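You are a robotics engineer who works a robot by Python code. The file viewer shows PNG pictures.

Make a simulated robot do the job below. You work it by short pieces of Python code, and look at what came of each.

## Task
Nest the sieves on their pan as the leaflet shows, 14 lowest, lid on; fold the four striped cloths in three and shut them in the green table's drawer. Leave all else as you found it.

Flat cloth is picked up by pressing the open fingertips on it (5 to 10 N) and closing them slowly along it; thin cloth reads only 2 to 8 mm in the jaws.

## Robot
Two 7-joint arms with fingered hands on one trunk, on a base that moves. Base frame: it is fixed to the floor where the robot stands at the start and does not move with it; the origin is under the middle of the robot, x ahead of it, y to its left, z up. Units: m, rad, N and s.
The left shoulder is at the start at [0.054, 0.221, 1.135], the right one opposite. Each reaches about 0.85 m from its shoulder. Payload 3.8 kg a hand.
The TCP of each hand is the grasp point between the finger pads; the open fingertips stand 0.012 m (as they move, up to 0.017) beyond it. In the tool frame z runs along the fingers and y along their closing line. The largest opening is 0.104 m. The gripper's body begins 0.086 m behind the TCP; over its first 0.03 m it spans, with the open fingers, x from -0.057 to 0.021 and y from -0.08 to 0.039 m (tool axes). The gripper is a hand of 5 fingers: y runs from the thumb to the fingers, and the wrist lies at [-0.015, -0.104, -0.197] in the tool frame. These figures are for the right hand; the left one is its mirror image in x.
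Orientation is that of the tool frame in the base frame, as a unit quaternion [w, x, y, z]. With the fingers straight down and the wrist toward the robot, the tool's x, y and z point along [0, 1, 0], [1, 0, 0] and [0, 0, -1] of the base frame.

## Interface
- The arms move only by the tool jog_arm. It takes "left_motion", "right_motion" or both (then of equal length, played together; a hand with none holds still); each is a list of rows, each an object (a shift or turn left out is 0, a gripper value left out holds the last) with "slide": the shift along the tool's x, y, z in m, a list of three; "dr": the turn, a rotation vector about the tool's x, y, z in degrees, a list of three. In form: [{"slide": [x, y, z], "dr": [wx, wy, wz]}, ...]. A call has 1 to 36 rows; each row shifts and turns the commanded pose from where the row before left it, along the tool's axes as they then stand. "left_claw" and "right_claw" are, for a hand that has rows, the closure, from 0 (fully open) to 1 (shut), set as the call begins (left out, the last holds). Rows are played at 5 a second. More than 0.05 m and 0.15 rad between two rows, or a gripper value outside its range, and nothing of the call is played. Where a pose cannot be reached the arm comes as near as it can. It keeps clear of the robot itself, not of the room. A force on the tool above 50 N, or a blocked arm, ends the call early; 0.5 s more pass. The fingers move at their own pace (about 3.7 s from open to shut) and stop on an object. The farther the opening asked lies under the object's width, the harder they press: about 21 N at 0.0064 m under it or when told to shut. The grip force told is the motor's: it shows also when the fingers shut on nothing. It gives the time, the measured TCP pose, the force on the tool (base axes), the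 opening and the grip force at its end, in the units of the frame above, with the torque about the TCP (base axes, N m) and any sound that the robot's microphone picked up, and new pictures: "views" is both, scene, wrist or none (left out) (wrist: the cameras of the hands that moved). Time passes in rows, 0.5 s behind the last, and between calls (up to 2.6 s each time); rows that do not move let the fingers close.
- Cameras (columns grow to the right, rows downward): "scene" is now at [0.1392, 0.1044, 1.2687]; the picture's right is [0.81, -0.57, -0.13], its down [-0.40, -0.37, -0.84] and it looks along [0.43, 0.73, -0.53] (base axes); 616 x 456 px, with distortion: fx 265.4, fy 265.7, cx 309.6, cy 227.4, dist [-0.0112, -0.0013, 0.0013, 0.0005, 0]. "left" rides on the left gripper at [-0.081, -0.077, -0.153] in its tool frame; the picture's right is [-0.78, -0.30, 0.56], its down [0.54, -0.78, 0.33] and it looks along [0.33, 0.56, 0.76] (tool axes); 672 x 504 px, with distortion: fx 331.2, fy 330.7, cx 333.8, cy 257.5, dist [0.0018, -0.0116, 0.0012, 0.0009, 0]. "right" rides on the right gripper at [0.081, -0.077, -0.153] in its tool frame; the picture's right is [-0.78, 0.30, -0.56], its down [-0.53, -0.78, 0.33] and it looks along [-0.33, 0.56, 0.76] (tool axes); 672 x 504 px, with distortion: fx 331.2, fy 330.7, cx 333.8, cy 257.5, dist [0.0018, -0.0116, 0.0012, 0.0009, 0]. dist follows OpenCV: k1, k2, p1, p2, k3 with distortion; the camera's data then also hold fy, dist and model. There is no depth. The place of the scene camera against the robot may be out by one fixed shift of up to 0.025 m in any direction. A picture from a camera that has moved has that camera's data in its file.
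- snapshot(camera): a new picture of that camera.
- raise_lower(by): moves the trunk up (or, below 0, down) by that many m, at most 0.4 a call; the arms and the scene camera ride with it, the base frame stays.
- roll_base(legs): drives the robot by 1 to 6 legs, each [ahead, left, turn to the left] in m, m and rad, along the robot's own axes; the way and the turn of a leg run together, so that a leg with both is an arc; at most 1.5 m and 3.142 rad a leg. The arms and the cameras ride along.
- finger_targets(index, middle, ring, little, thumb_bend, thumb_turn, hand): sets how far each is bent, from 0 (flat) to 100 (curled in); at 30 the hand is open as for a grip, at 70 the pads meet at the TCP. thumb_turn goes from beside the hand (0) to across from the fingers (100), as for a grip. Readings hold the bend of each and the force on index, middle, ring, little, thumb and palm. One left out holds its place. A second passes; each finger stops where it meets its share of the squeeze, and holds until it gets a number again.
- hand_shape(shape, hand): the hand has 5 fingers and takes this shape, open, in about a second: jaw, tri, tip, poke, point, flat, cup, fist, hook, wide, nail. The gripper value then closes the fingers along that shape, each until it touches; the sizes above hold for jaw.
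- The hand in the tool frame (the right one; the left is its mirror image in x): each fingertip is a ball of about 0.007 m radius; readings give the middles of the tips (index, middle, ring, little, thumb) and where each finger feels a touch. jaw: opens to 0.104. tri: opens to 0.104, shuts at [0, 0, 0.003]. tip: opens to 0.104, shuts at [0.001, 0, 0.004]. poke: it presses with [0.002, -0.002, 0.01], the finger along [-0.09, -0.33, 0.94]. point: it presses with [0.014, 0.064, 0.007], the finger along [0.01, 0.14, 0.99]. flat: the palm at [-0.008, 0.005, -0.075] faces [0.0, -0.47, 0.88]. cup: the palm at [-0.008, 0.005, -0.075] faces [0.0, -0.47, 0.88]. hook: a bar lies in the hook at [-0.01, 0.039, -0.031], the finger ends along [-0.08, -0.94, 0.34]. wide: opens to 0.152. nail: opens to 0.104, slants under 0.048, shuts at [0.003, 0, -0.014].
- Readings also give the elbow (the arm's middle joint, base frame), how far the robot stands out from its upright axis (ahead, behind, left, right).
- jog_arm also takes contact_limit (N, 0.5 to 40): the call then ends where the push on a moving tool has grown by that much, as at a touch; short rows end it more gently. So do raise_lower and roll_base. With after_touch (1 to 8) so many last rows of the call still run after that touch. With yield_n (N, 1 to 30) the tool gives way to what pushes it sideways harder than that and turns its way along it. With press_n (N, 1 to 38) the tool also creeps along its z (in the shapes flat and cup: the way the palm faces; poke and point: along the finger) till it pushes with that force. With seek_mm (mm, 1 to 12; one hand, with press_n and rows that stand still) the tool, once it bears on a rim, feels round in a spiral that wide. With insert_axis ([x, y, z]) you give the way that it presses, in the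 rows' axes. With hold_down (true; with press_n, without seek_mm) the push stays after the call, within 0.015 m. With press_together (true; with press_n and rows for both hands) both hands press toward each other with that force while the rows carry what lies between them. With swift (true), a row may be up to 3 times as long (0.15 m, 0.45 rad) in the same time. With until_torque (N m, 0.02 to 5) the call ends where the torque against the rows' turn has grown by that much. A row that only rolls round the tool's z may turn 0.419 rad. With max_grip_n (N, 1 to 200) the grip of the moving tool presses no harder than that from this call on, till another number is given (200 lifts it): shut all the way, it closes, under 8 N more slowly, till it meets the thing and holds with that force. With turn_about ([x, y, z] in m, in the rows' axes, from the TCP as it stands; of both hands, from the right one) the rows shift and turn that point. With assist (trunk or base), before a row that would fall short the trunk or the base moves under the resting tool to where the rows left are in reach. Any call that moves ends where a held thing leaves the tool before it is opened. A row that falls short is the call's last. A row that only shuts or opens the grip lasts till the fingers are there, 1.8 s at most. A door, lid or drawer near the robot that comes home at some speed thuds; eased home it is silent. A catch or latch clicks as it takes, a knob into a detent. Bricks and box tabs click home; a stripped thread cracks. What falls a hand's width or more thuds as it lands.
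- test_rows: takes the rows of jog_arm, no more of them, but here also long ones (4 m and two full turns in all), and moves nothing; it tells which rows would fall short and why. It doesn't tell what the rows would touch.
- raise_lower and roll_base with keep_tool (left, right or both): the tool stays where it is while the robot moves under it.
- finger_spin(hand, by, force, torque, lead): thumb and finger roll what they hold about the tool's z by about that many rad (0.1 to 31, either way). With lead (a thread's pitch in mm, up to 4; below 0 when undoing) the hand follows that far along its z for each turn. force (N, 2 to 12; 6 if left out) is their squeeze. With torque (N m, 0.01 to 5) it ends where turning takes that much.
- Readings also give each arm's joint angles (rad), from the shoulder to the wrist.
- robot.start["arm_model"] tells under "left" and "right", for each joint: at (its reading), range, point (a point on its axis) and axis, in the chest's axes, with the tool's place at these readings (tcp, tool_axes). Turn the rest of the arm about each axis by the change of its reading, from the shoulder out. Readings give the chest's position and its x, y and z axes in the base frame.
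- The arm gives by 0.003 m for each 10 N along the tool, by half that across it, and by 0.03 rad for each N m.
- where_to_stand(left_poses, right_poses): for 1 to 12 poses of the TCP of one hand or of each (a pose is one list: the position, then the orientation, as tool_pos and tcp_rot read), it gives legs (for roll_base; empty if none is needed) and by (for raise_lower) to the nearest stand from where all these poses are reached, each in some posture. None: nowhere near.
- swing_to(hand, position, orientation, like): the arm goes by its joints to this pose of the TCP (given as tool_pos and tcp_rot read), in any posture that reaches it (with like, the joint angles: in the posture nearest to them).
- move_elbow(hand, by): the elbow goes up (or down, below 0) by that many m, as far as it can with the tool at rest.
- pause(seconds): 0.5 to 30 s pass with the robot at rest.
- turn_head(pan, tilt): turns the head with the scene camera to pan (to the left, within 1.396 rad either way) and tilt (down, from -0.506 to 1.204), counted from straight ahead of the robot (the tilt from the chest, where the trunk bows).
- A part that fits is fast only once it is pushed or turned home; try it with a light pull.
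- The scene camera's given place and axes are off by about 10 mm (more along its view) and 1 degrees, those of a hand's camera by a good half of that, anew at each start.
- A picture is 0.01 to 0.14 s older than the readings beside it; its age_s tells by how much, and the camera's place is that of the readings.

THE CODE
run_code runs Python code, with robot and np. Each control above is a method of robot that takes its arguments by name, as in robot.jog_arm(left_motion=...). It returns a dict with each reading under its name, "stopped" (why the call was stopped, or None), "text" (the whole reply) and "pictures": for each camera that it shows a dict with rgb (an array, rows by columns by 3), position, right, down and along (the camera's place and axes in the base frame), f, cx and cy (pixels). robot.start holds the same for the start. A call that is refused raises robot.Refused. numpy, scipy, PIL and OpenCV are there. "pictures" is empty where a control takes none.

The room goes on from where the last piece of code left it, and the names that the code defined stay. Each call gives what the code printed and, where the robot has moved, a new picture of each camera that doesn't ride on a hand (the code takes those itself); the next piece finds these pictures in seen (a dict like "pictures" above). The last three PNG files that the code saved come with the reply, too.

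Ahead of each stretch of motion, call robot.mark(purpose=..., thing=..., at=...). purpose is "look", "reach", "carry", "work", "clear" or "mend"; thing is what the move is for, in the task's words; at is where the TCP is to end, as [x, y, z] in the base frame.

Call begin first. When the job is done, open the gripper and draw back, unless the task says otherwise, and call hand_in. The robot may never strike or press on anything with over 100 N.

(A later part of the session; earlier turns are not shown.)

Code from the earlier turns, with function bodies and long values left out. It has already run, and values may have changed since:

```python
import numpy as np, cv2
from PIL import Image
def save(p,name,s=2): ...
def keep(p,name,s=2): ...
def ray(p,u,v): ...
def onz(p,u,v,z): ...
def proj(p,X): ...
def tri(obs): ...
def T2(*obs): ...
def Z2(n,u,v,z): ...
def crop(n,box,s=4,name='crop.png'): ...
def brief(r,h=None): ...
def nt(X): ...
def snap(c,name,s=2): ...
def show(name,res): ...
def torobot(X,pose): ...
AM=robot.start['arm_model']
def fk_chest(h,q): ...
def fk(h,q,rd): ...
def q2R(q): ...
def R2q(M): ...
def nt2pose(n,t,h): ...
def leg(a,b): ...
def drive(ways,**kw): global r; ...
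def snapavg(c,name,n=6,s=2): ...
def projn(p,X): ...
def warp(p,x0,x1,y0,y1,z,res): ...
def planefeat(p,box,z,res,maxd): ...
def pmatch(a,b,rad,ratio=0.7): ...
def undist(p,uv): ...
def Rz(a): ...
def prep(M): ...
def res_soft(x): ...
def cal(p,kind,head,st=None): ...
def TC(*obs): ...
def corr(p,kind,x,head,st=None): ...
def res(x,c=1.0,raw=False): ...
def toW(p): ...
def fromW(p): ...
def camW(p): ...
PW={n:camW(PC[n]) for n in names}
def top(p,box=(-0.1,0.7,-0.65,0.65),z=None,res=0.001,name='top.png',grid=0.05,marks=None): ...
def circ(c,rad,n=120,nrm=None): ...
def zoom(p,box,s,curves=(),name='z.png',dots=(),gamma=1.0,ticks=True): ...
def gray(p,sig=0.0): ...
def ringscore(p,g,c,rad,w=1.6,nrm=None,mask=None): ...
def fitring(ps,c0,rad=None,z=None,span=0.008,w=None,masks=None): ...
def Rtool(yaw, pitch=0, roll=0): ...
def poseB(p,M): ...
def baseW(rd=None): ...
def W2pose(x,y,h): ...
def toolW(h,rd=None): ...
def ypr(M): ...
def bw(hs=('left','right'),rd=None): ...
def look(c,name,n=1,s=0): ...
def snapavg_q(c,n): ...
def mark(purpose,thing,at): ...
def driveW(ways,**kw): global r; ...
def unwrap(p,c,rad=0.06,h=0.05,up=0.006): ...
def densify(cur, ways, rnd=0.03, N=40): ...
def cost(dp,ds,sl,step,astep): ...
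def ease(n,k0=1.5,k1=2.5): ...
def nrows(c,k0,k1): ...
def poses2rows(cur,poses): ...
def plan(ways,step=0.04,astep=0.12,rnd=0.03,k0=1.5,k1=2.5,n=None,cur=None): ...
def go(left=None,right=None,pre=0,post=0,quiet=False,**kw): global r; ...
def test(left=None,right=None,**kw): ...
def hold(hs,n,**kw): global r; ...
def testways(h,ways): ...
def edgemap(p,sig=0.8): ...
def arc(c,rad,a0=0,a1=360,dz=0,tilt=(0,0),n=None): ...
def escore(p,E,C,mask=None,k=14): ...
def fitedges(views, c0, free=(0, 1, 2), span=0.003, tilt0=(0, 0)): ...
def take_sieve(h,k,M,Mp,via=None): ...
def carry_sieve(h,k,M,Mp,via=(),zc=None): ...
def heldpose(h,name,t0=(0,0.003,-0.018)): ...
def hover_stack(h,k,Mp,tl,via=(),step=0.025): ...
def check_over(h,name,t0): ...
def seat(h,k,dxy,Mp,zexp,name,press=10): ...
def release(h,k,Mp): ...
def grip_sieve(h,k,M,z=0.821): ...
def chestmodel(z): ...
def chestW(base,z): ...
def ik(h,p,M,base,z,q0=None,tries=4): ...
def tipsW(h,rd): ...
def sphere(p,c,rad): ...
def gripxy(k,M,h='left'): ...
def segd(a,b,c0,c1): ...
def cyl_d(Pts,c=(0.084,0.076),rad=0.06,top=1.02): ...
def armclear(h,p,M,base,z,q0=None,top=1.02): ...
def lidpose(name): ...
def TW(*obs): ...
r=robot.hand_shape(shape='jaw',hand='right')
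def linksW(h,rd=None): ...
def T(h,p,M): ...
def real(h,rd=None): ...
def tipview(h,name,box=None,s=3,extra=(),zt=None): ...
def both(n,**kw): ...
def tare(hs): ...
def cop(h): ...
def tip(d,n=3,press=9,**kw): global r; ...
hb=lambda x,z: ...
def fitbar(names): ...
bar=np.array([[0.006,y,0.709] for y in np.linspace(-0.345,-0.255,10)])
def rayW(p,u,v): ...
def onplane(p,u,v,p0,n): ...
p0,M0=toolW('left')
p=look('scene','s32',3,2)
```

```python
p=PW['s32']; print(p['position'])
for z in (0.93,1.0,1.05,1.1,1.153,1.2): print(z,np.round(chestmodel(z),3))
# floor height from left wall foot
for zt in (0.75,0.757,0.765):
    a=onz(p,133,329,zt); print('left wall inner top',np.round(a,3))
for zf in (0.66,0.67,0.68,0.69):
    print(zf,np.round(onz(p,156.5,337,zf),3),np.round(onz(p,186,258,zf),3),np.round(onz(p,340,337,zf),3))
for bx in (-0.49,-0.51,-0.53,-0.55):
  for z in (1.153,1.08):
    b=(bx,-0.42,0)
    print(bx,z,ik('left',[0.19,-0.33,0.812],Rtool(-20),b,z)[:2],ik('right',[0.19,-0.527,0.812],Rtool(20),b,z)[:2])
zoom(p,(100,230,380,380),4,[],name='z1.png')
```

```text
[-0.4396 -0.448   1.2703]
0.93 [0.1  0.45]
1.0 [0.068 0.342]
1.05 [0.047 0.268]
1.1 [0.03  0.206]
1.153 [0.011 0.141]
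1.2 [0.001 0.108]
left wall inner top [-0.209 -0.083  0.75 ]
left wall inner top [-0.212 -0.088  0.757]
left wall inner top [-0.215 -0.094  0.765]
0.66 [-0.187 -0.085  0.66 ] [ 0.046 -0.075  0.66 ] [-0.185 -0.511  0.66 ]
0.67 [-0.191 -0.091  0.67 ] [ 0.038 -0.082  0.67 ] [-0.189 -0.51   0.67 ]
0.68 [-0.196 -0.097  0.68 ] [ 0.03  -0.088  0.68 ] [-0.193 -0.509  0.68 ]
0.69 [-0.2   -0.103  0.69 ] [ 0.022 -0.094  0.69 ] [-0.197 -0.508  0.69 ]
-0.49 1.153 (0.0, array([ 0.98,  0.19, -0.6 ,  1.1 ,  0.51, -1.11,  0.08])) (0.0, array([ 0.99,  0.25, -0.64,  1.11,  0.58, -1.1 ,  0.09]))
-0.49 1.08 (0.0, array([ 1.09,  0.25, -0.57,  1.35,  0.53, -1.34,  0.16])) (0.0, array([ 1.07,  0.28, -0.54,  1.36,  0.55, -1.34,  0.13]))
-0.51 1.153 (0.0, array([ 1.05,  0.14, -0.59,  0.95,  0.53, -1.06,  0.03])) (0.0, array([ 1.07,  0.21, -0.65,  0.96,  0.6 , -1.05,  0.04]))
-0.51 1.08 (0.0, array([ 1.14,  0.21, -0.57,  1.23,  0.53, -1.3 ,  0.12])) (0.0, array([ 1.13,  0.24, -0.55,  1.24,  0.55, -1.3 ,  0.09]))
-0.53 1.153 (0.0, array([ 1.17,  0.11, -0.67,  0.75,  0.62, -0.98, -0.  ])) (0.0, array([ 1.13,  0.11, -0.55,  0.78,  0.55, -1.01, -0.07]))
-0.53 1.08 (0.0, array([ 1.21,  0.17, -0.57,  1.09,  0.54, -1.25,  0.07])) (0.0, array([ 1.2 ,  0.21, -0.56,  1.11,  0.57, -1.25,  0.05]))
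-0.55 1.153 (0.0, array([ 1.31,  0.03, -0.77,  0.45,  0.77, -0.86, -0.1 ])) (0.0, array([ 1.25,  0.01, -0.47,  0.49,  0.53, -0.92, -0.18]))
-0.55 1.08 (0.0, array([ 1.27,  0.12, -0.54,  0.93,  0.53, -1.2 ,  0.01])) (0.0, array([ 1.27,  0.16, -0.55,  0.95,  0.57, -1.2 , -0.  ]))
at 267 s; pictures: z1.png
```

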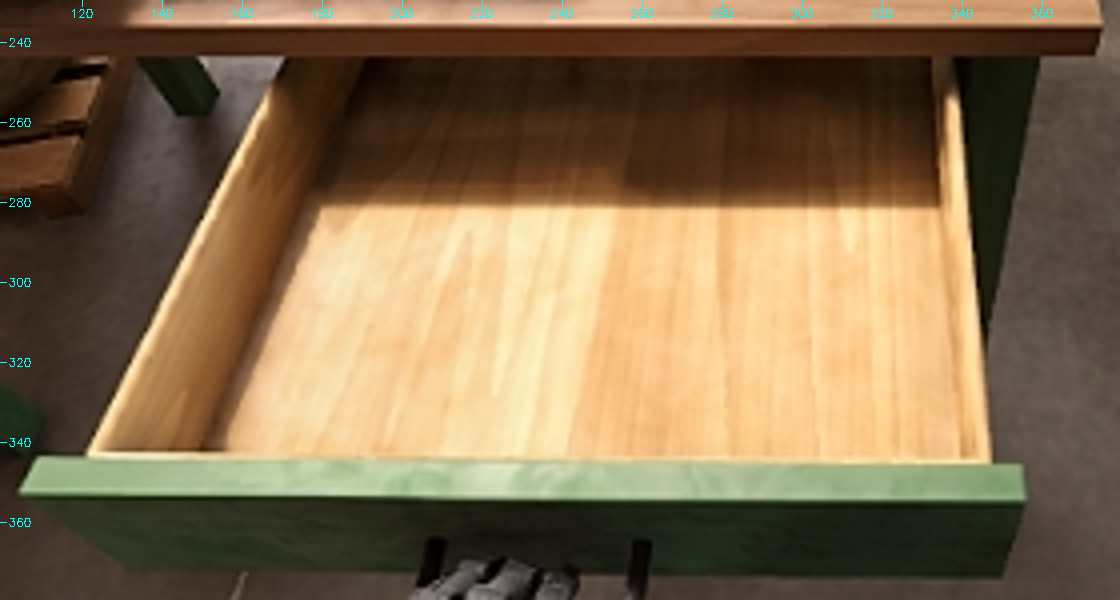

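```python
p0,M0=toolW('left')
for yw in (-15,-22):
    test(left=[(p0+[-0.05,0,0],Rtool(yw,74))],step=0.015,k0=1,k1=1)
    testways('left',[(p0+[-0.05,0,0],Rtool(yw,74)),(p0+[-0.075,0.005,0.005],Rtool(yw,72)),(p0+[-0.07,0.01,0.08],Rtool(yw,60)),(np.array([-0.2,-0.27,0.9]),Rtool(-20,15))])
print(np.round(AM['left']['range'],2))
```

```text
4 rows: left hand would fall short: row 3, 4 (row 3: the arm would meet the robot's body; short by 0.004 m and 0.0 rad; the last pose is in reach with the trunk moved by -0.1 m; with assist the robot looks for a place from which the rows are in reach)
left fingertips at the last pose, as now bent (base frame): [[1.179, 1.069, 0.715], [1.183, 1.051, 0.711], [1.184, 1.033, 0.713], [1.195, 1.019, 0.718], [1.184, 1.062, 0.707]]
left left hand would fall short: row 1, 2, 3, 4 (row 1: the arm would meet the robot's body; short by 0.014 m and 0.0 rad; the last pose is in reach with the trunk moved by 0.05 m; with assist the robot looks for a place from which the rows are in reach)
left fingertips at the last pose, as now bent (base frame): [[1.061, 0.998, 0.9], [1.065, 0.979, 0.901], [1.062, 0.961, 0.903], [1.062, 0.947, 0.915], [1.07, 0.99, 0.899]]
4 rows: every row is in reach
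left fingertips at the last pose, as now bent (base frame): [[1.18, 1.07, 0.715], [1.181, 1.051, 0.711], [1.181, 1.033, 0.713], [1.19, 1.018, 0.718], [1.184, 1.062, 0.707]]
left left hand would fall short: row 2, 4 (row 2: the arm would meet the robot's body; short by 0.021 m and 0.035 rad; the last pose is in reach with the trunk moved by 0.05 m; with assist the robot looks for a place from which the rows are in reach)
left fingertips at the last pose, as now bent (base frame): [[1.061, 0.998, 0.9], [1.065, 0.979, 0.901], [1.062, 0.961, 0.903], [1.062, 0.947, 0.915], [1.07, 0.99, 0.899]]
[[-1.15  2.97]
 [-0.4   2.57]
 [-2.57  2.57]
 [ 0.03  2.51]
 [-2.86  2.86]
 [-2.01  2.01]
 [-3.    3.  ]]
at 267 s; pictures: scene
```

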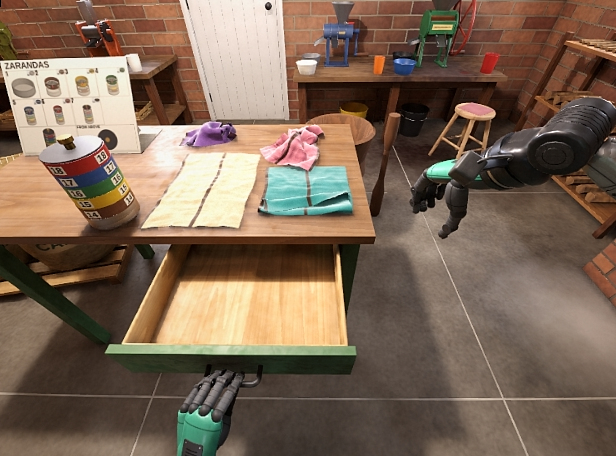

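```python
r=robot.raise_lower(by=-0.07,keep_tool='both'); bw(['left','right']); print(r['stands out'])
p0,M0=toolW('left')
for yw in (-18,-24):
    test(left=[(p0+[-0.05,0,0],Rtool(yw,74))],step=0.015,k0=1,k1=1)
    testways('left',[(p0+[-0.05,0,0],Rtool(yw,74)),(p0+[-0.075,0.008,0.005],Rtool(yw-5,72)),(p0+[-0.07,0.02,0.08],Rtool(yw-10,60)),(np.array([-0.15,-0.30,0.9]),Rtool(-20,15))])
```

```text
t 268.7 stopped None base [-0.5995 -0.4595 -0.0018] chest [-0.5592 -0.4596  1.0793] pitch 0.237
  left [-0.2858 -0.3078  0.7101] ypr [-14.4  74.8  -0.7] F [13.5  1.1 -3.8] T [-0.05 -0.06  0.11] gap 0.0 grip 21.3 [12.3, 0.0, 0.0, 1.1, 21.7, 0.1] q [-0.113, 0.969, -1.073, 1.901, -2.155, -1.4, 2.426]
  right [-0.0925 -0.6582  0.9487] ypr [20.   0.1  0.1] F [ 0.  -0.3 -0.1] T [ 0.05 -0.01  0.02] gap 0.0513 grip 0.2 [0.0, 0.1, 0.0, 0.0, 0.0, 0.0] q [1.059, 0.969, -0.471, 2.166, 1.119, -1.585, 0.483]
  >> left_touch: [[-0.0071, 0.0026, -0.0033], -, -, [0.0452, 0.0007, -0.0202], [-0.0009, -0.0055, -0.0067]]
[0.57, 0.38, 0.52, 0.53]
4 rows: every row is in reach
left fingertips at the last pose, as now bent (base frame): [[1.18, 1.069, 0.715], [1.182, 1.051, 0.711], [1.183, 1.033, 0.713], [1.193, 1.019, 0.719], [1.184, 1.062, 0.707]]
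left left hand would fall short: row 4 (row 4: joint 4 at its end (1 is at the shoulder); short by 0.212 m and 0.716 rad; the last pose is in reach with the trunk moved by 0.05 m; with assist the robot looks for a place from which the rows are in reach)
left fingertips at the last pose, as now bent (base frame): [[1.004, 1.014, 0.9], [1.007, 0.996, 0.901], [1.004, 0.978, 0.903], [1.004, 0.964, 0.916], [1.012, 1.006, 0.9]]
4 rows: every row is in reach
left fingertips at the last pose, as now bent (base frame): [[1.181, 1.07, 0.715], [1.181, 1.051, 0.711], [1.18, 1.033, 0.713], [1.188, 1.018, 0.719], [1.184, 1.062, 0.707]]
left left hand would fall short: row 4 (row 4: joint 4 at its end (1 is at the shoulder); short by 0.208 m and 0.733 rad; the last pose is in reach with the trunk moved by 0.05 m; with assist the robot looks for a place from which the rows are in reach)
left fingertips at the last pose, as now bent (base frame): [[1.004, 1.014, 0.9], [1.007, 0.996, 0.901], [1.004, 0.978, 0.903], [1.004, 0.964, 0.916], [1.012, 1.006, 0.9]]
at 269 s; pictures: scene
```

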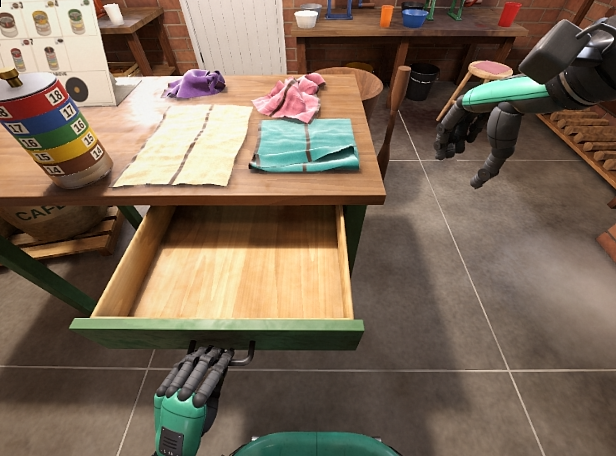

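```python
p0,M0=toolW('left')
mark('work',"the green table's drawer",p0+[-0.05,0,0])
go(left=[(p0+[-0.05,0,0],Rtool(-18,74))],step=0.015,k0=1,k1=1,contact_limit=12)
p0,M0=toolW('left')
for w in ([(p0+[-0.022,0.008,0.006],Rtool(-20,72)),(p0+[-0.02,0.02,0.08],Rtool(-22,62)),(np.array([-0.22,-0.29,0.84]),Rtool(-20,52)),(np.array([-0.05,-0.31,0.87]),Rtool(-20,25)),(np.array([0.1,-0.33,0.88]),Rtool(-20,0))],):
    test(left=w)
look('scene','s33',3,2)
```

```text
t 271.0 stopped None base [-0.5994 -0.4595 -0.0018] chest [-0.5587 -0.4596  1.0793] pitch 0.237
  left [-0.3333 -0.3082  0.7099] ypr [-18.8  74.1   1.1] F [18.1  2.3 -2.1] T [-0.06  0.03  0.1 ] gap 0.0 grip 20.9 [15.2, 0.0, 0.0, 0.1, 21.2, 0.0] q [-0.183, 1.014, -1.126, 1.913, -2.229, -1.468, 2.419]
  >> left_touch: [[-0.0088, 0.0035, -0.0059], -, -, -, [0.0002, -0.0048, -0.0064]]
  >> left joints allow a turn about the tool's z of: [1.92, -0.175]
16 rows: left hand would fall short: row 5, 6, 7, 8, 9, 10, 11, 12, 13, 14, 15, 16 (row 5: joint 4 at its end (1 is at the shoulder); short by 0.035 m and 0.052 rad; another posture of the arm reaches the last pose; with assist the robot looks for a place from which the rows are in reach)
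left fingertips at the last pose, as now bent (base frame): [[0.756, 0.979, 0.879], [0.76, 0.961, 0.881], [0.757, 0.943, 0.883], [0.754, 0.929, 0.895], [0.765, 0.971, 0.881]]
at 271 s; pictures: scene, s33.png
```

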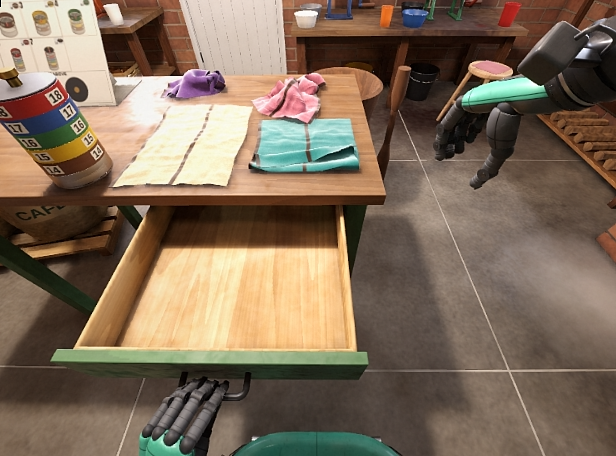

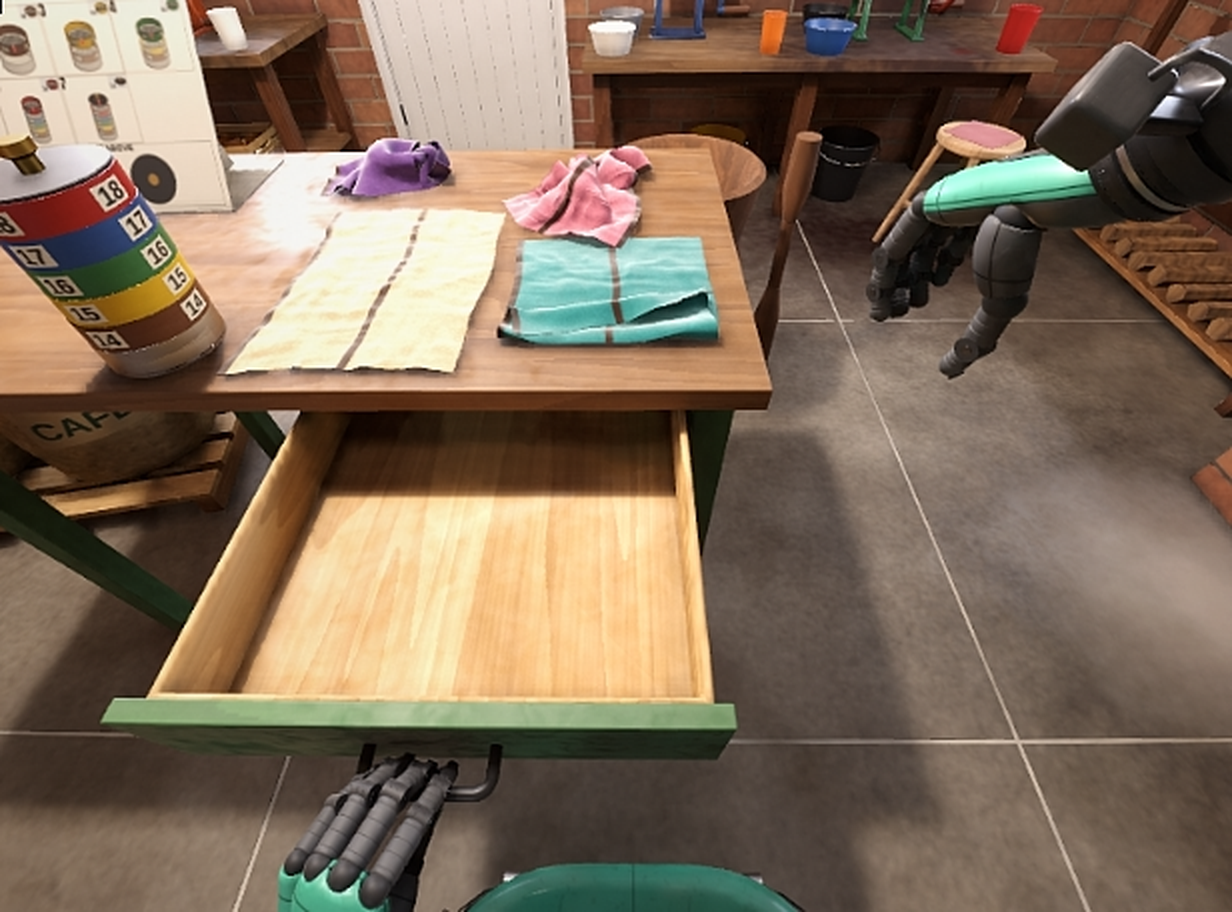

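```python
p0,M0=toolW('left')
def probe(h,ways):
    rows=poses2rows(toolW(h),ways); t=robot.test_rows(**{h+'_motion':rows})['text']; return t.split('\n')[0][:230]
Mp=Rtool(-85,70)
for z in (0.75,0.68,0.6,0.52):
    w=[(np.array([-0.33,-0.36,z]),Rtool(-50,70))]+[(np.array([x,-0.44,z]),Mp) for x in (-0.30,-0.33,-0.36,-0.39,-0.42,-0.45,-0.48)]
    print(z,probe('left',w))
print()
for w in ([(p0+[-0.022,0.008,0.006],Rtool(-20,72)),(p0+[-0.02,0.0,0.085],Rtool(-15,80)),(np.array([-0.24,-0.32,0.81]),Rtool(-15,72)),(np.array([-0.08,-0.33,0.85]),Rtool(-20,45)),(np.array([0.1,-0.33,0.88]),Rtool(-20,0))],
          [(p0+[-0.022,0.008,0.006],Rtool(-20,72)),(p0+[-0.02,0.0,0.085],Rtool(-10,80)),(np.array([-0.2,-0.33,0.81]),Rtool(0,72)),(np.array([-0.04,-0.33,0.85]),Rtool(-10,45)),(np.array([0.1,-0.33,0.88]),Rtool(-20,0))]):
    test(left=w)
```

```text
0.75 left hand would fall short: row 2, 8 (row 2: joint 3, 7 at its end (1 is at the shoulder); short by 0.005 m and 0.035 rad; the last pose is in reach with the trunk moved by -0.05 m; with assist the robot looks for a place from whi
0.68 left hand would fall short: row 5, 6, 7, 8 (row 5: the arm would meet the robot's body; short by 0.011 m and 0.0 rad; no clear posture reaches the last pose from here; it does with the base -0.1 m ahead and 0.0 to the left; with a
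0.6 left hand would fall short: row 2, 6, 7, 8 (row 2: joint 3, 7 at its end (1 is at the shoulder); short by 0.007 m and 0.052 rad; no clear posture reaches the last pose from here; it does with the base -0.1 m ahead and 0.0 to the l
0.52 left hand would fall short: row 2, 3, 4, 6, 7, 8 (row 2: joint 3, 7 at its end (1 is at the shoulder); short by 0.04 m and 0.279 rad; no clear posture reaches the last pose from here; it does with the base -0.141 m ahead and 0.141

18 rows: every row is in reach
left fingertips at the last pose, as now bent (base frame): [[0.756, 0.98, 0.878], [0.761, 0.961, 0.88], [0.757, 0.943, 0.882], [0.755, 0.929, 0.894], [0.766, 0.972, 0.88]]
19 rows: every row is in reach
left fingertips at the last pose, as now bent (base frame): [[0.756, 0.979, 0.879], [0.761, 0.961, 0.881], [0.757, 0.943, 0.883], [0.755, 0.929, 0.895], [0.766, 0.971, 0.881]]
at 271 s; pictures: scene
```

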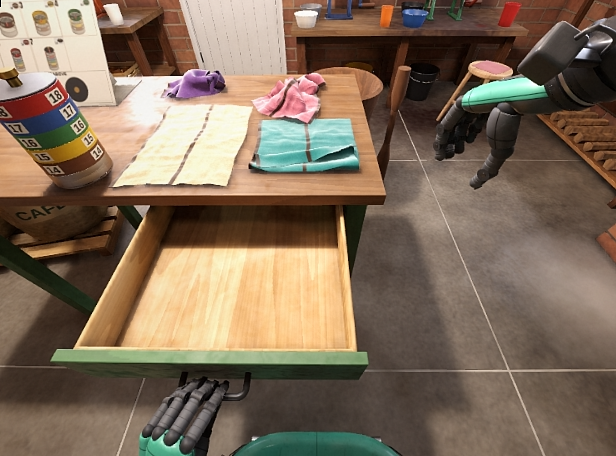

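```python
DOPEN=0.342; ZF=0.674
def handpts(h,gap=0.05):
    s=1 if h=='right' else -1; g=gap/2+0.008
    P=[([0.006,g,0.004],0.007),([-0.028,g,0.0],0.007),([-0.043,g,-0.015],0.007),([0,-g,0.002],0.008),([0.006,0.04+0.25*g,-0.025],0.01),([-0.028,0.04+0.25*g,-0.028],0.01),([-0.048,0.035+0.25*g,-0.04],0.01),
       ([0.0,-0.02-0.6*g,-0.03],0.012),([0.005,-0.05,-0.07],0.018),([0.008,0.025,-0.075],0.015),([-0.045,0.025,-0.075],0.015),([-0.018,-0.045,-0.12],0.036),([-0.015,-0.104,-0.197],0.05),([0.081,-0.077,-0.153],0.025)]
    return np.array([[s*p[0],p[1],p[2]] for p,_ in P]),np.array([q for _,q in P])
def boxes():
    xf=0.04-DOPEN
    return {'top':([0,-0.6,0.77],[0.63,0.6,0.802]),'front':([xf,-0.53,0.654],[xf+0.028,-0.067,0.766]),'lw':([xf,-0.092,0.66],[0.1,-0.082,0.76]),'rw':([xf,-0.515,0.66],[0.1,-0.505,0.76])}
def clearance(h,poses,gap=0.05,skip=()):
    P,Rr=handpts(h,gap); out={}
    for k,(lo,hi) in boxes().items():
        if k in skip: continue
        best=(9,)
        for i,(p,M) in enumerate(poses):
            Q=P@M.T+p; d=np.linalg.norm(np.maximum(0,np.maximum(np.array(lo)-Q,Q-np.array(hi))),axis=1)-Rr
            if d.min()<best[0]: best=(round(float(d.min()),3),i,int(d.argmin()))
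        out[k]=best
    out['stack']=round(min(min(cyl_d(q,top=1.02)-rr for q,rr in zip(P@M.T+p,Rr)) for p,M in poses),3)
    return out
def pathposes(h,w,rnd=0.03,cur=None):
    dp,ds,sl=densify(cur or toolW(h),w,rnd); k=max(1,len(dp)//60)
    return list(zip(dp[::k],sl(np.clip(ds[::k],0,ds[-1])).as_matrix()))
p0,M0=toolW('left')
w=[(p0+[-0.025,0.008,0.006],Rtool(-20,73)),(p0+[-0.022,0.0,0.10],Rtool(-12,82)),(np.array([-0.23,-0.325,0.835]),Rtool(-8,72)),(np.array([-0.06,-0.35,0.87]),Rtool(-12,42)),(np.array([0.06,-0.365,0.885]),Rtool(-20,0))]
test(left=w,rnd=0.015); print(clearance('left',pathposes('left',w,0.015)[3:]))
```

```text
19 rows: every row is in reach
left fingertips at the last pose, as now bent (base frame): [[0.786, 1.023, 0.884], [0.79, 1.005, 0.886], [0.786, 0.987, 0.888], [0.784, 0.973, 0.9], [0.795, 1.015, 0.886]]
{'top': (0.06, 54, 3), 'front': (0.012, 0, 1), 'lw': (0.157, 1, 6), 'rw': (0.134, 39, 13), 'stack': np.float64(0.304)}
at 271 s; pictures: scene
```

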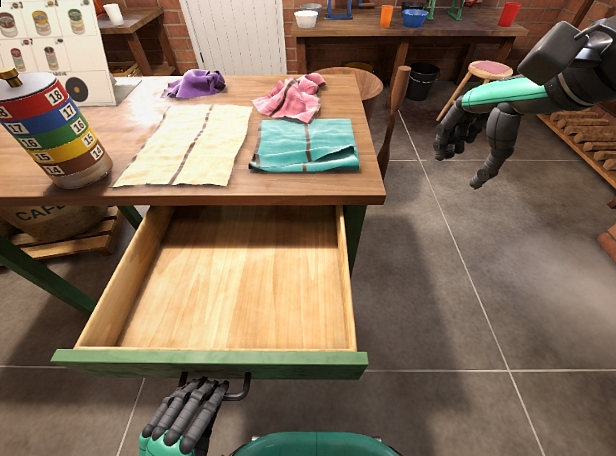

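```python
mark('clear',"the green table's drawer",p0+[-0.022,0,0.10])
hold('left',2,left_claw=0.58)
mark('reach','the teal striped cloth',[0.19,-0.33,0.812])
go(left=w,right=[(np.array([0.06,-0.565,0.885]),Rtool(20))],rnd=0.015,right_claw=0.58)
driveW([(-0.55,-0.425,0)]); bw(['left','right'])
p=look('scene','s34',3,2)
both('43')
```

```text
t 274.8 stopped None base [-0.5995 -0.4595 -0.0018] chest [-0.5616 -0.46    1.0793] pitch 0.234
  left [-0.3351 -0.3077  0.7084] ypr [-17.9  74.1   0.4] F [-5.7 -0.6 -2.4] T [-0.06 -0.06  0.22] gap 0.0439 grip 0.0 [0.0, 0.0, 6.3, 0.0, 0.0, 0.1] q [-0.182, 1.007, -1.126, 1.906, -2.225, -1.47, 2.421]
  >> left_mean force: [0.58, 0.64, -1.64]
  >> left_touch: [-, -, [0.0311, 0.0277, 0.0064], -, -]
  >> right_mean force: [0.13, -0.12, -0.06]
  >> left joints allow a turn about the tool's z of: [1.92, -0.175]
t 279.7 stopped None base [-0.5995 -0.4595 -0.0018] chest [-0.5611 -0.4602  1.0797] pitch 0.234
  left [ 0.0517 -0.3724  0.8892] ypr [-20.9  -0.1  -0.1] F [0.7 0.1 0.1] T [-0.    0.09 -0.03] gap 0.0439 grip 0.1 [0.1, 0.1, 0.1, 0.0, 0.0, 0.0] q [1.323, 0.476, -0.84, 1.529, 0.827, -1.405, 0.387]
  right [ 0.0594 -0.5646  0.8843] ypr [20.  -0.3 -0.2] F [-0.2 -0.1  0.2] T [ 0.02 -0.05  0.  ] gap 0.0439 grip 0.1 [0.1, 0.0, 0.0, 0.0, 0.1, 0.0] q [1.288, 0.468, -0.782, 1.503, 0.798, -1.412, 0.337]
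  >> left joints allow a turn about the tool's z of: [1.396, -1.92]
  >> right joints allow a turn about the tool's z of: [1.92, -1.396]
t 281.5 stopped None base [-0.5508 -0.4289  0.0032] chest [-0.5124 -0.4257  1.0798] pitch 0.234
  left [ 0.1005 -0.3365  0.8897] ypr [-20.6  -0.    0.2] F [0.7 0.  0.2] T [ 0.01  0.1  -0.03] gap 0.0439 grip 0.0 [0.1, 0.0, 0.0, 0.1, 0.0, 0.0] q [1.323, 0.476, -0.841, 1.531, 0.826, -1.405, 0.387]
  right [ 0.1083 -0.5292  0.8848] ypr [20.1 -0.1 -0.1] F [-0.2  0.3  0.1] T [-0.03 -0.04 -0.04] gap 0.0439 grip 0.1 [0.1, 0.0, 0.1, 0.0, 0.1, 0.1] q [1.288, 0.469, -0.78, 1.506, 0.798, -1.41, 0.339]
at 281 s; pictures: scene, s34.png, z1.png
```

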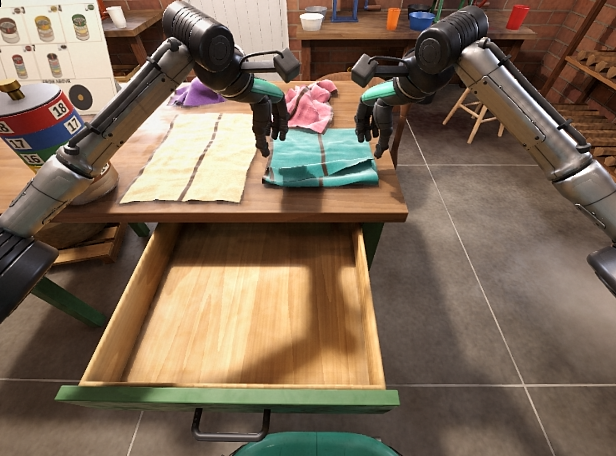

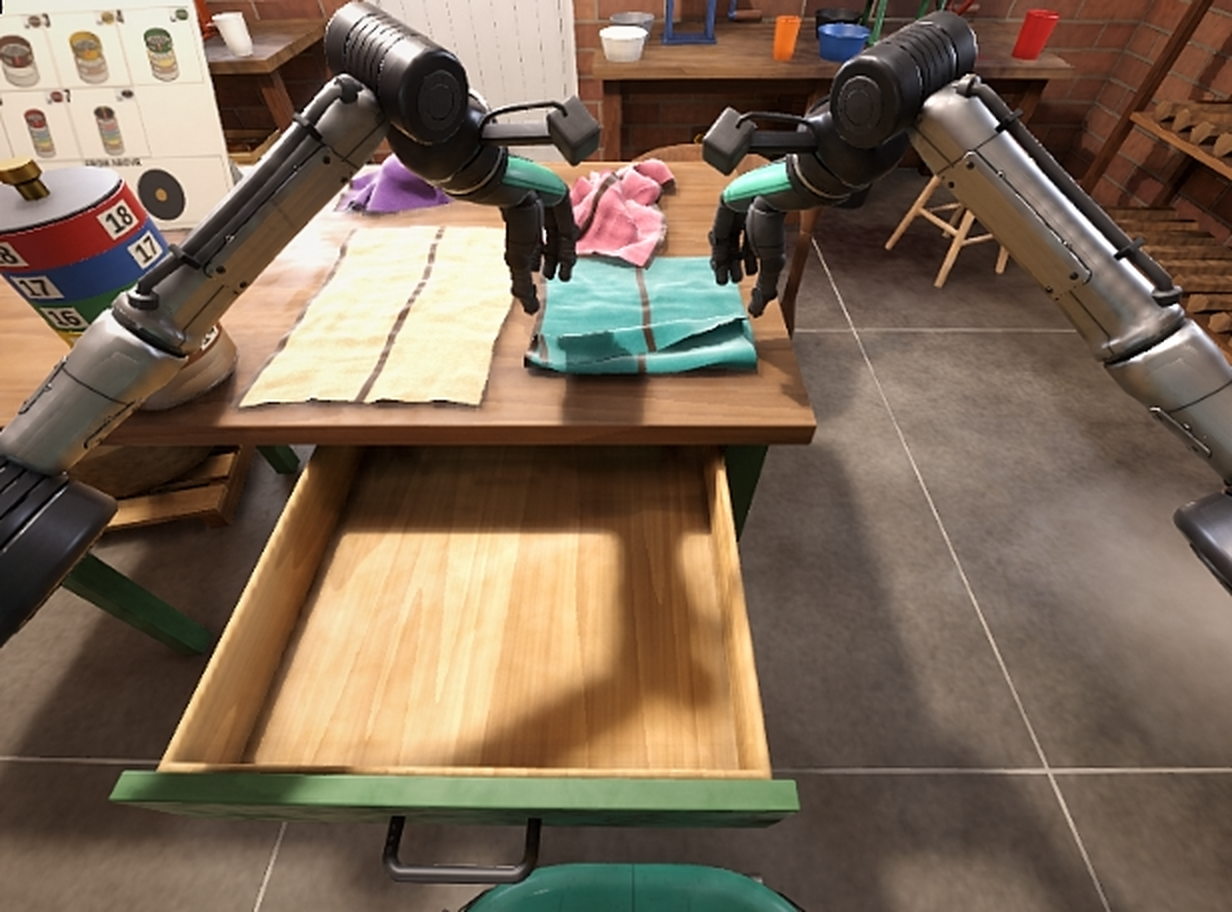

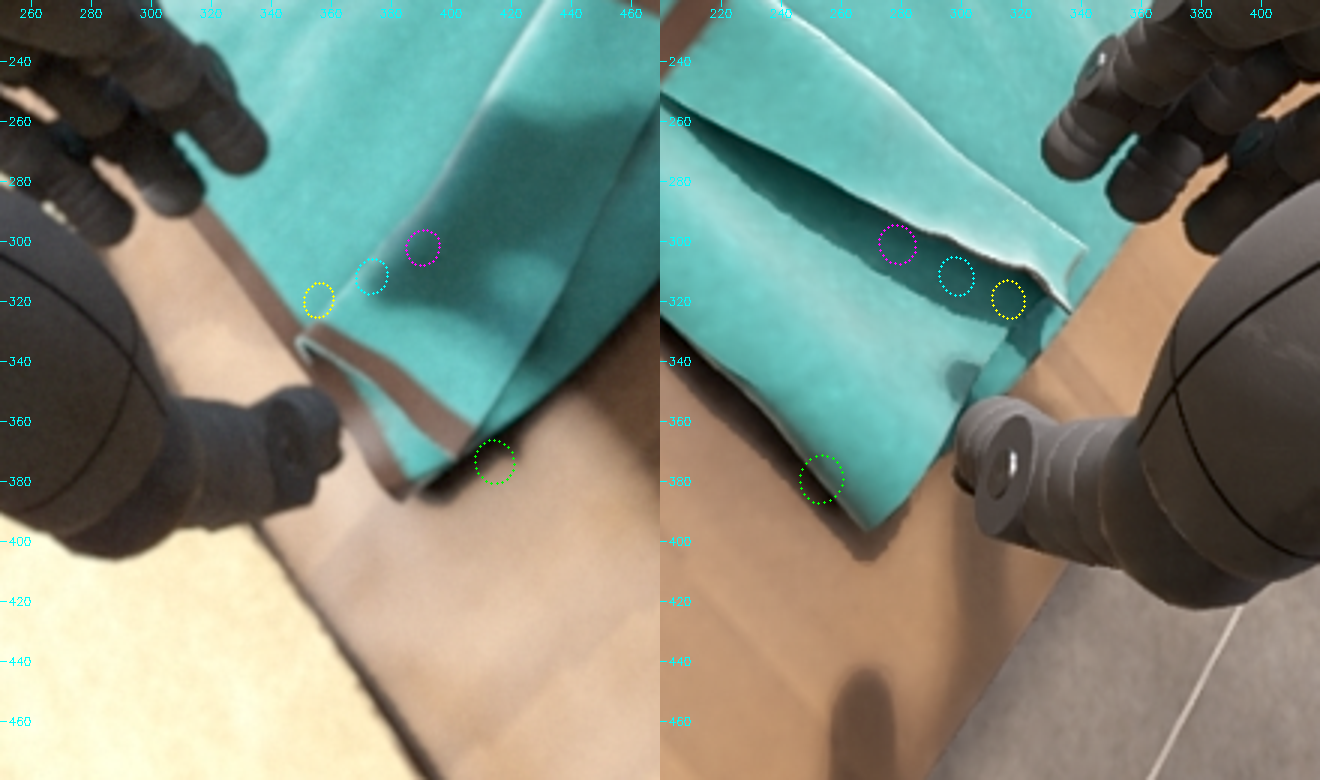

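```python
ML_=Rtool(-20,-0.6); MR_=Rtool(20,0)
wl=[T('left',[0.188,-0.333,0.868],ML_),T('left',[0.190,-0.333,0.822],ML_)]
wr=[T('right',[0.190,-0.525,0.868],MR_),T('right',[0.191,-0.525,0.822],MR_)]
test(left=wl,right=wr,rnd=0.02)
go(left=wl,right=wr,rnd=0.02,step=0.03)
print(real('left'),real('right'))
both('44')
```

```text
5 rows: every row is in reach
left fingertips at the last pose, as now bent (base frame): [[0.636, 0.954, 0.812], [0.634, 0.937, 0.812], [0.632, 0.92, 0.816], [0.63, 0.906, 0.828], [0.694, 0.943, 0.813]]
right fingertips at the last pose, as now bent (base frame): [[0.586, 1.109, 0.817], [0.576, 1.122, 0.817], [0.565, 1.135, 0.82], [0.555, 1.145, 0.833], [0.63, 1.147, 0.818]]
t 283.3 stopped None base [-0.5508 -0.429   0.0032] chest [-0.5122 -0.4256  1.0798] pitch 0.234
  left [ 0.1895 -0.336   0.8158] ypr [-20.1  -0.4   0.2] F [ 0.8 -0.2  0.1] T [ 0.04  0.1  -0.01] gap 0.0439 grip 0.2 [0.0, 0.0, 0.1, 0.1, 0.1, 0.0] q [1.389, 0.243, -0.869, 0.941, 0.796, -1.126, 0.143]
  right [ 0.1956 -0.5287  0.8211] ypr [20.2 -0.2 -0.1] F [-0.  -0.1  0.1] T [ 0.02 -0.01  0.01] gap 0.0439 grip 0.0 [0.1, 0.0, 0.0, 0.1, 0.0, 0.0] q [1.384, 0.241, -0.803, 0.916, 0.778, -1.136, 0.087]
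  >> left joints allow a turn about the tool's z of: [0.524, -1.222]
  >> right joints allow a turn about the tool's z of: [1.222, -0.524]
[ 0.1906 -0.3332  0.8218] [ 0.1909 -0.5245  0.8221]
at 283 s; pictures: scene, z1.png
```

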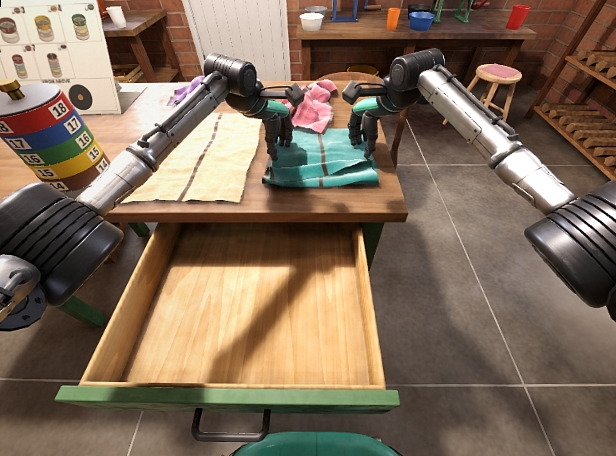

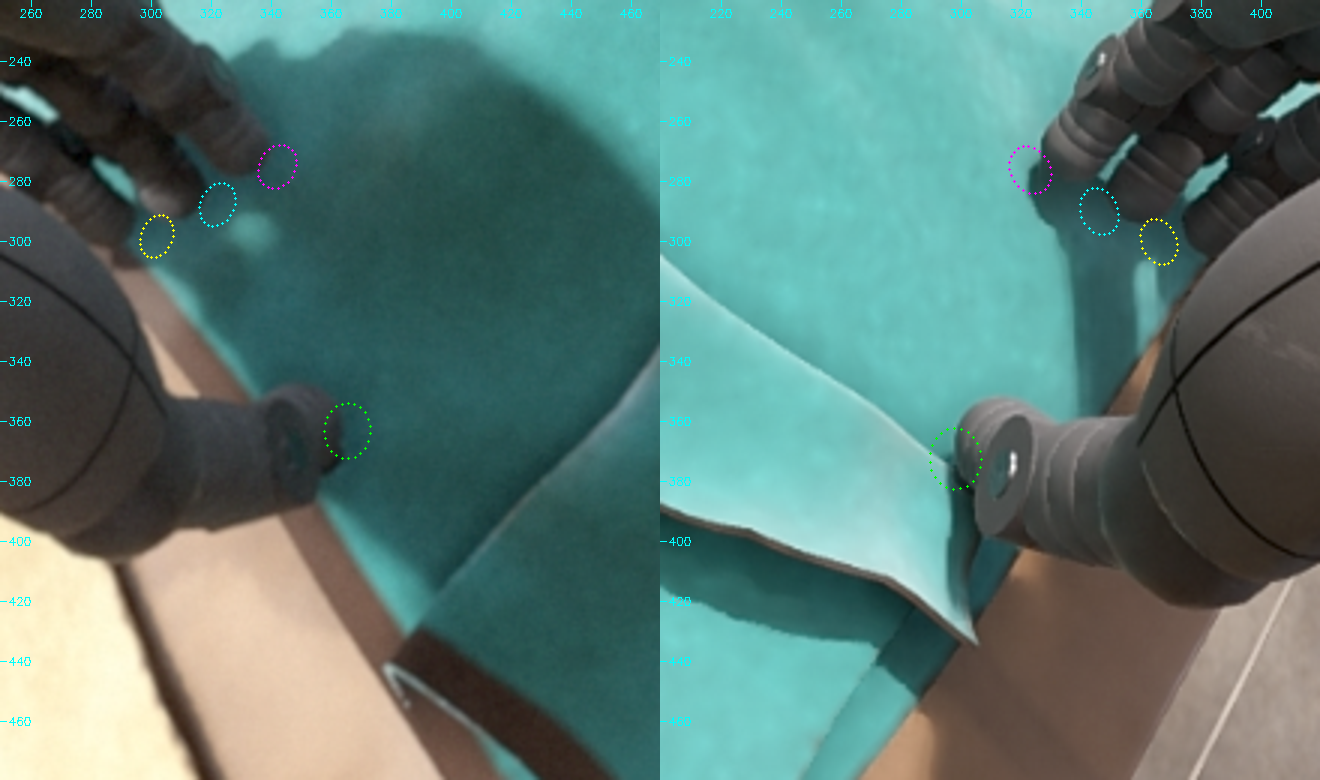

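```python
print(TW(('r43',337,323),('r44',305,434)))
print(TW(('r43',341,302),('r44',297,376)))
print(TW(('r43',341,302),('s34',748/2,316/2)))
pr,Mx=real('right'),toolW('right')[1]; print(np.array(r['right_fingertips'])@Mx.T+pr)
p=look('scene','s35',4,0)
a=zoom(p,(340,130,400,195),10,[],name=None); b=zoom(PW['r44'],(255,335,345,445),6,[],name=None,gamma=0.7)
H=min(a.shape[0],b.shape[0]); Image.fromarray(np.hstack([a[:H],b[:H]])).save('z1.png')
```

```text
(array([ 0.1377, -0.5471,  0.8295]), [0.0008, 0.0008])
(array([ 0.1551, -0.5357,  0.8235]), [0.0057, 0.0057])
(array([ 0.168 , -0.5511,  0.8089]), [0.0051, 0.0051])
[[ 0.2145 -0.5092  0.8176]
 [ 0.2216 -0.5257  0.8183]
 [ 0.2289 -0.5402  0.8213]
 [ 0.2359 -0.5527  0.8341]
 [ 0.163  -0.5356  0.8192]]
at 283 s; pictures: z1.png
```

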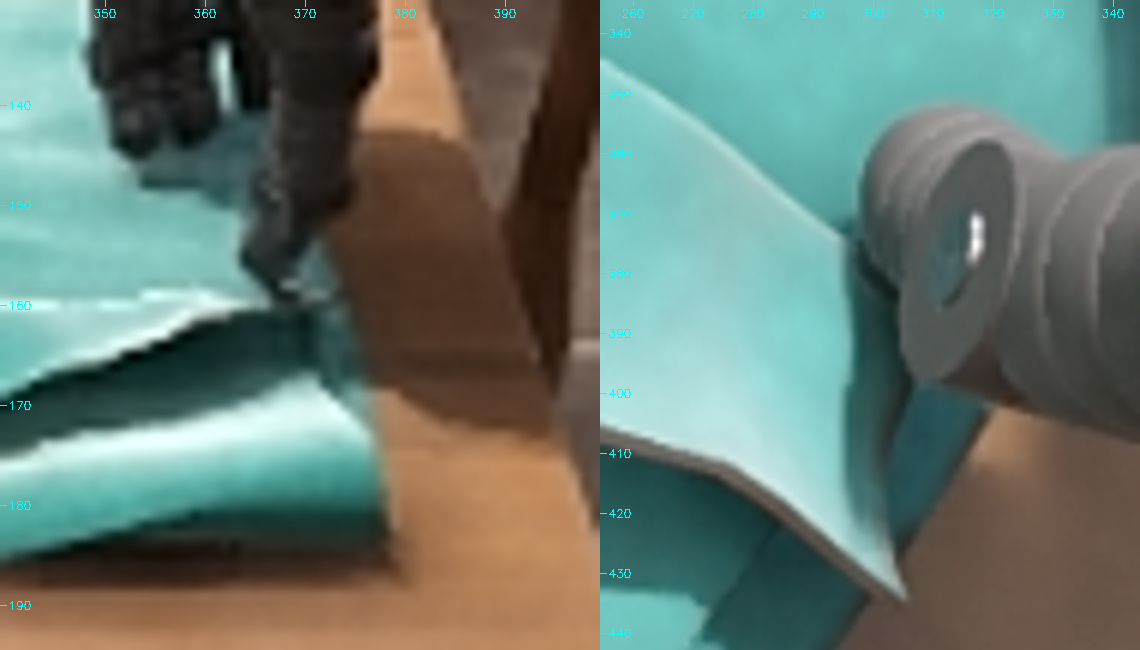

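```python
go(left=[T('left',[0.198,-0.333,0.821],ML_)],right=[T('right',[0.207,-0.524,0.8225],MR_)],n=2)
tare(['left','right'])
hold(['left','right'],4,press_n=9)
cop('left'); cop('right')
both('45')
```

```text
t 284.3 stopped None base [-0.5508 -0.429   0.0032] chest [-0.5121 -0.4256  1.0798] pitch 0.235
  left [ 0.1967 -0.3358  0.8152] ypr [-20.1  -0.9   0. ] F [ 0.7 -0.2  0.1] T [ 0.03  0.11 -0.02] gap 0.0439 grip 0.0 [0.0, 0.1, 0.0, 0.1, 0.0, 0.0] q [1.415, 0.208, -0.864, 0.86, 0.808, -1.112, 0.106]
  right [ 0.212  -0.529   0.8216] ypr [19.6  0.2 -0.2] F [0.  0.1 0. ] T [-0.01 -0.02 -0.01] gap 0.0439 grip 0.1 [0.0, 0.1, 0.0, 0.0, 0.0, 0.0] q [1.435, 0.183, -0.798, 0.773, 0.784, -1.089, 0.038]
  >> left joints allow a turn about the tool's z of: [0.524, -1.047]
  >> right joints allow a turn about the tool's z of: [1.047, -0.349]
t 285.6 stopped None base [-0.5508 -0.429   0.0032] chest [-0.5145 -0.4254  1.08  ] pitch 0.232
  left [ 0.1959 -0.3363  0.812 ] ypr [-20.2  -0.3  -0. ] F [1.4 0.6 8.4] T [ 0.05  0.01 -0.03] gap 0.0439 grip 0.1 [0.0, 0.0, 0.0, 0.1, 0.0, 0.0] q [1.407, 0.206, -0.864, 0.853, 0.805, -1.094, 0.103]
  right [ 0.2115 -0.5277  0.815 ] ypr [19.6  0.5 -0.2] F [ 0.2 -0.7 11.2] T [-0.08  0.23  0.01] gap 0.0442 grip 0.0 [0.0, 0.1, 0.0, 0.0, 0.0, 0.1] q [1.428, 0.171, -0.798, 0.749, 0.778, -1.065, 0.028]
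  >> left_mean force: [-1.04, -0.76, 5.51]
  >> right_mean force: [-0.45, 0.19, 4.86]
  >> left joints allow a turn about the tool's z of: [0.524, -1.047]
  >> right joints allow a turn about the tool's z of: [1.047, -0.349]
left F [0.7481 0.8309 8.3   ] centre of pressure in tool x,y (mm) [5.5 9.8] gap 0.0439
right F [ 0.1993 -0.7812 11.2   ] centre of pressure in tool x,y (mm) [  2.6 -22.7] gap 0.0442
at 286 s; pictures: scene, z1.png
```

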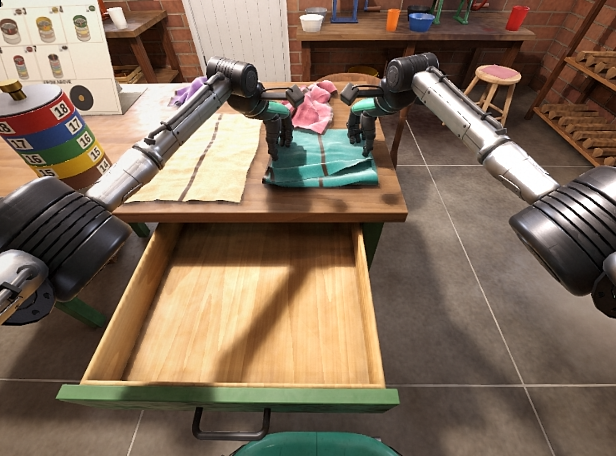

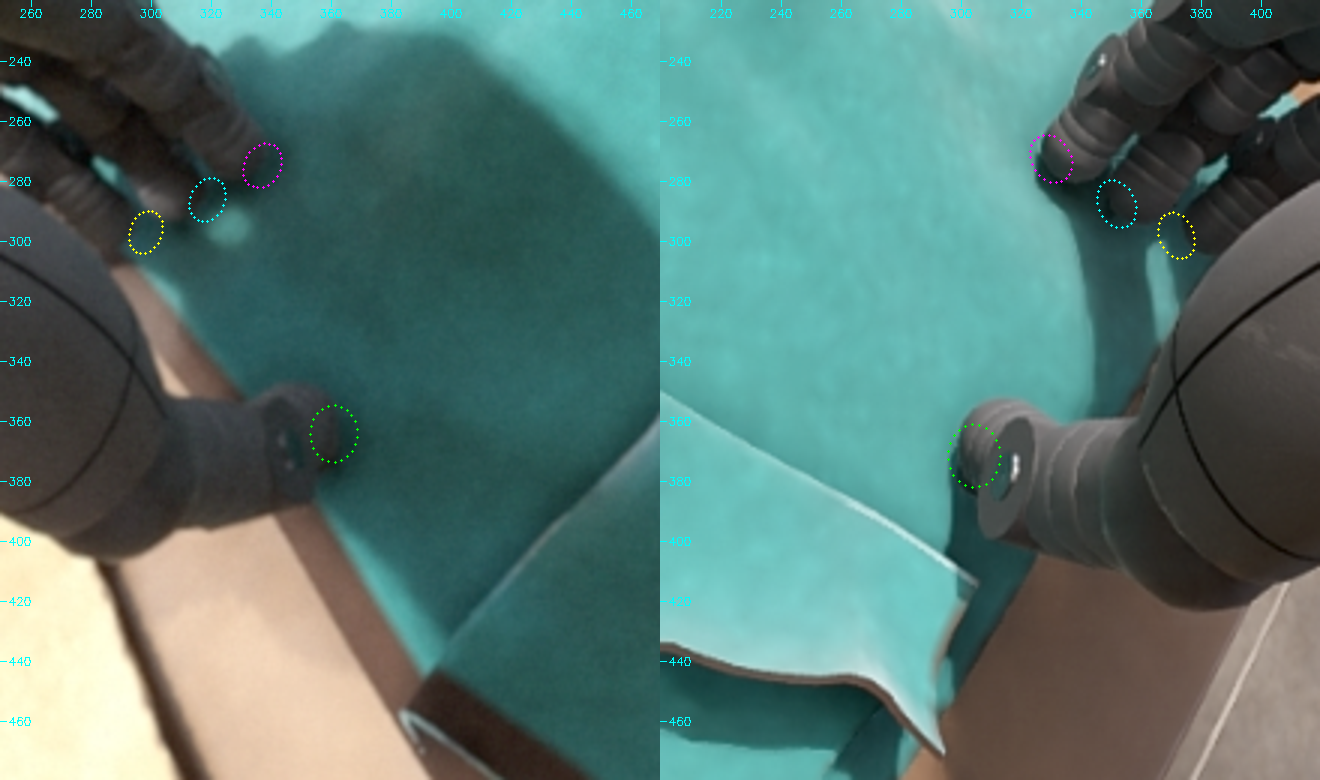

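```python
c=tip({'right':-0.9,'left':0.2})
if all(abs(v[1])<0.017 for v in c.values()):
    hold(['left','right'],9,press_n=9,left_claw=1,right_claw=1)
    for h in ('left','right'): print(h,r[h+'_fingertips'])
    both('46')
```

```text
right F [ 0.113  -0.3424  8.3   ] centre of pressure in tool x,y (mm) [-5.9 13.2] gap 0.0439
left F [0.4855 1.0071 8.3   ] centre of pressure in tool x,y (mm) [4.8 3. ] gap 0.0435
t 291.1 stopped None base [-0.5508 -0.429   0.0032] chest [-0.5141 -0.4254  1.0798] pitch 0.232
  left [ 0.1958 -0.3377  0.8122] ypr [-20.1   0.   -0.5] F [ 1.  -2.1  9.8] T [0.01 0.12 0.  ] gap 0.0 grip 20.9 [0.1, 0.1, 0.1, 0.0, 0.1, 0.1] q [1.401, 0.211, -0.859, 0.867, 0.805, -1.091, 0.112]
  right [ 0.2116 -0.526   0.8159] ypr [20.  -0.4  0. ] F [1.2 2.5 8.3] T [-0.03  0.07  0.02] gap 0.0 grip 21.1 [0.0, 0.1, 0.0, 0.0, 0.1, 0.1] q [1.443, 0.157, -0.794, 0.717, 0.791, -1.075, 0.01]
  >> left_mean force: [-1.73, 1.64, 8.62]
  >> right_mean force: [-0.07, -2.72, 8.73]
  >> left joints allow a turn about the tool's z of: [0.524, -1.047]
  >> right joints allow a turn about the tool's z of: [0.873, -0.349]
left [[-0.0041, 0.0037, 0.004], [0.0105, 0.004, 0.0036], [0.0276, -0.0012, -0.0006], [0.0426, 0.0026, -0.0114], [0.0006, -0.01, 0.0021]]
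right [[0.0057, 0.0041, 0.0053], [-0.0128, 0.0042, 0.0053], [-0.0277, 0.0004, 0.0], [-0.0433, 0.0009, -0.0122], [0.0005, -0.0088, 0.0043]]
at 291 s; pictures: scene, z1.png
```

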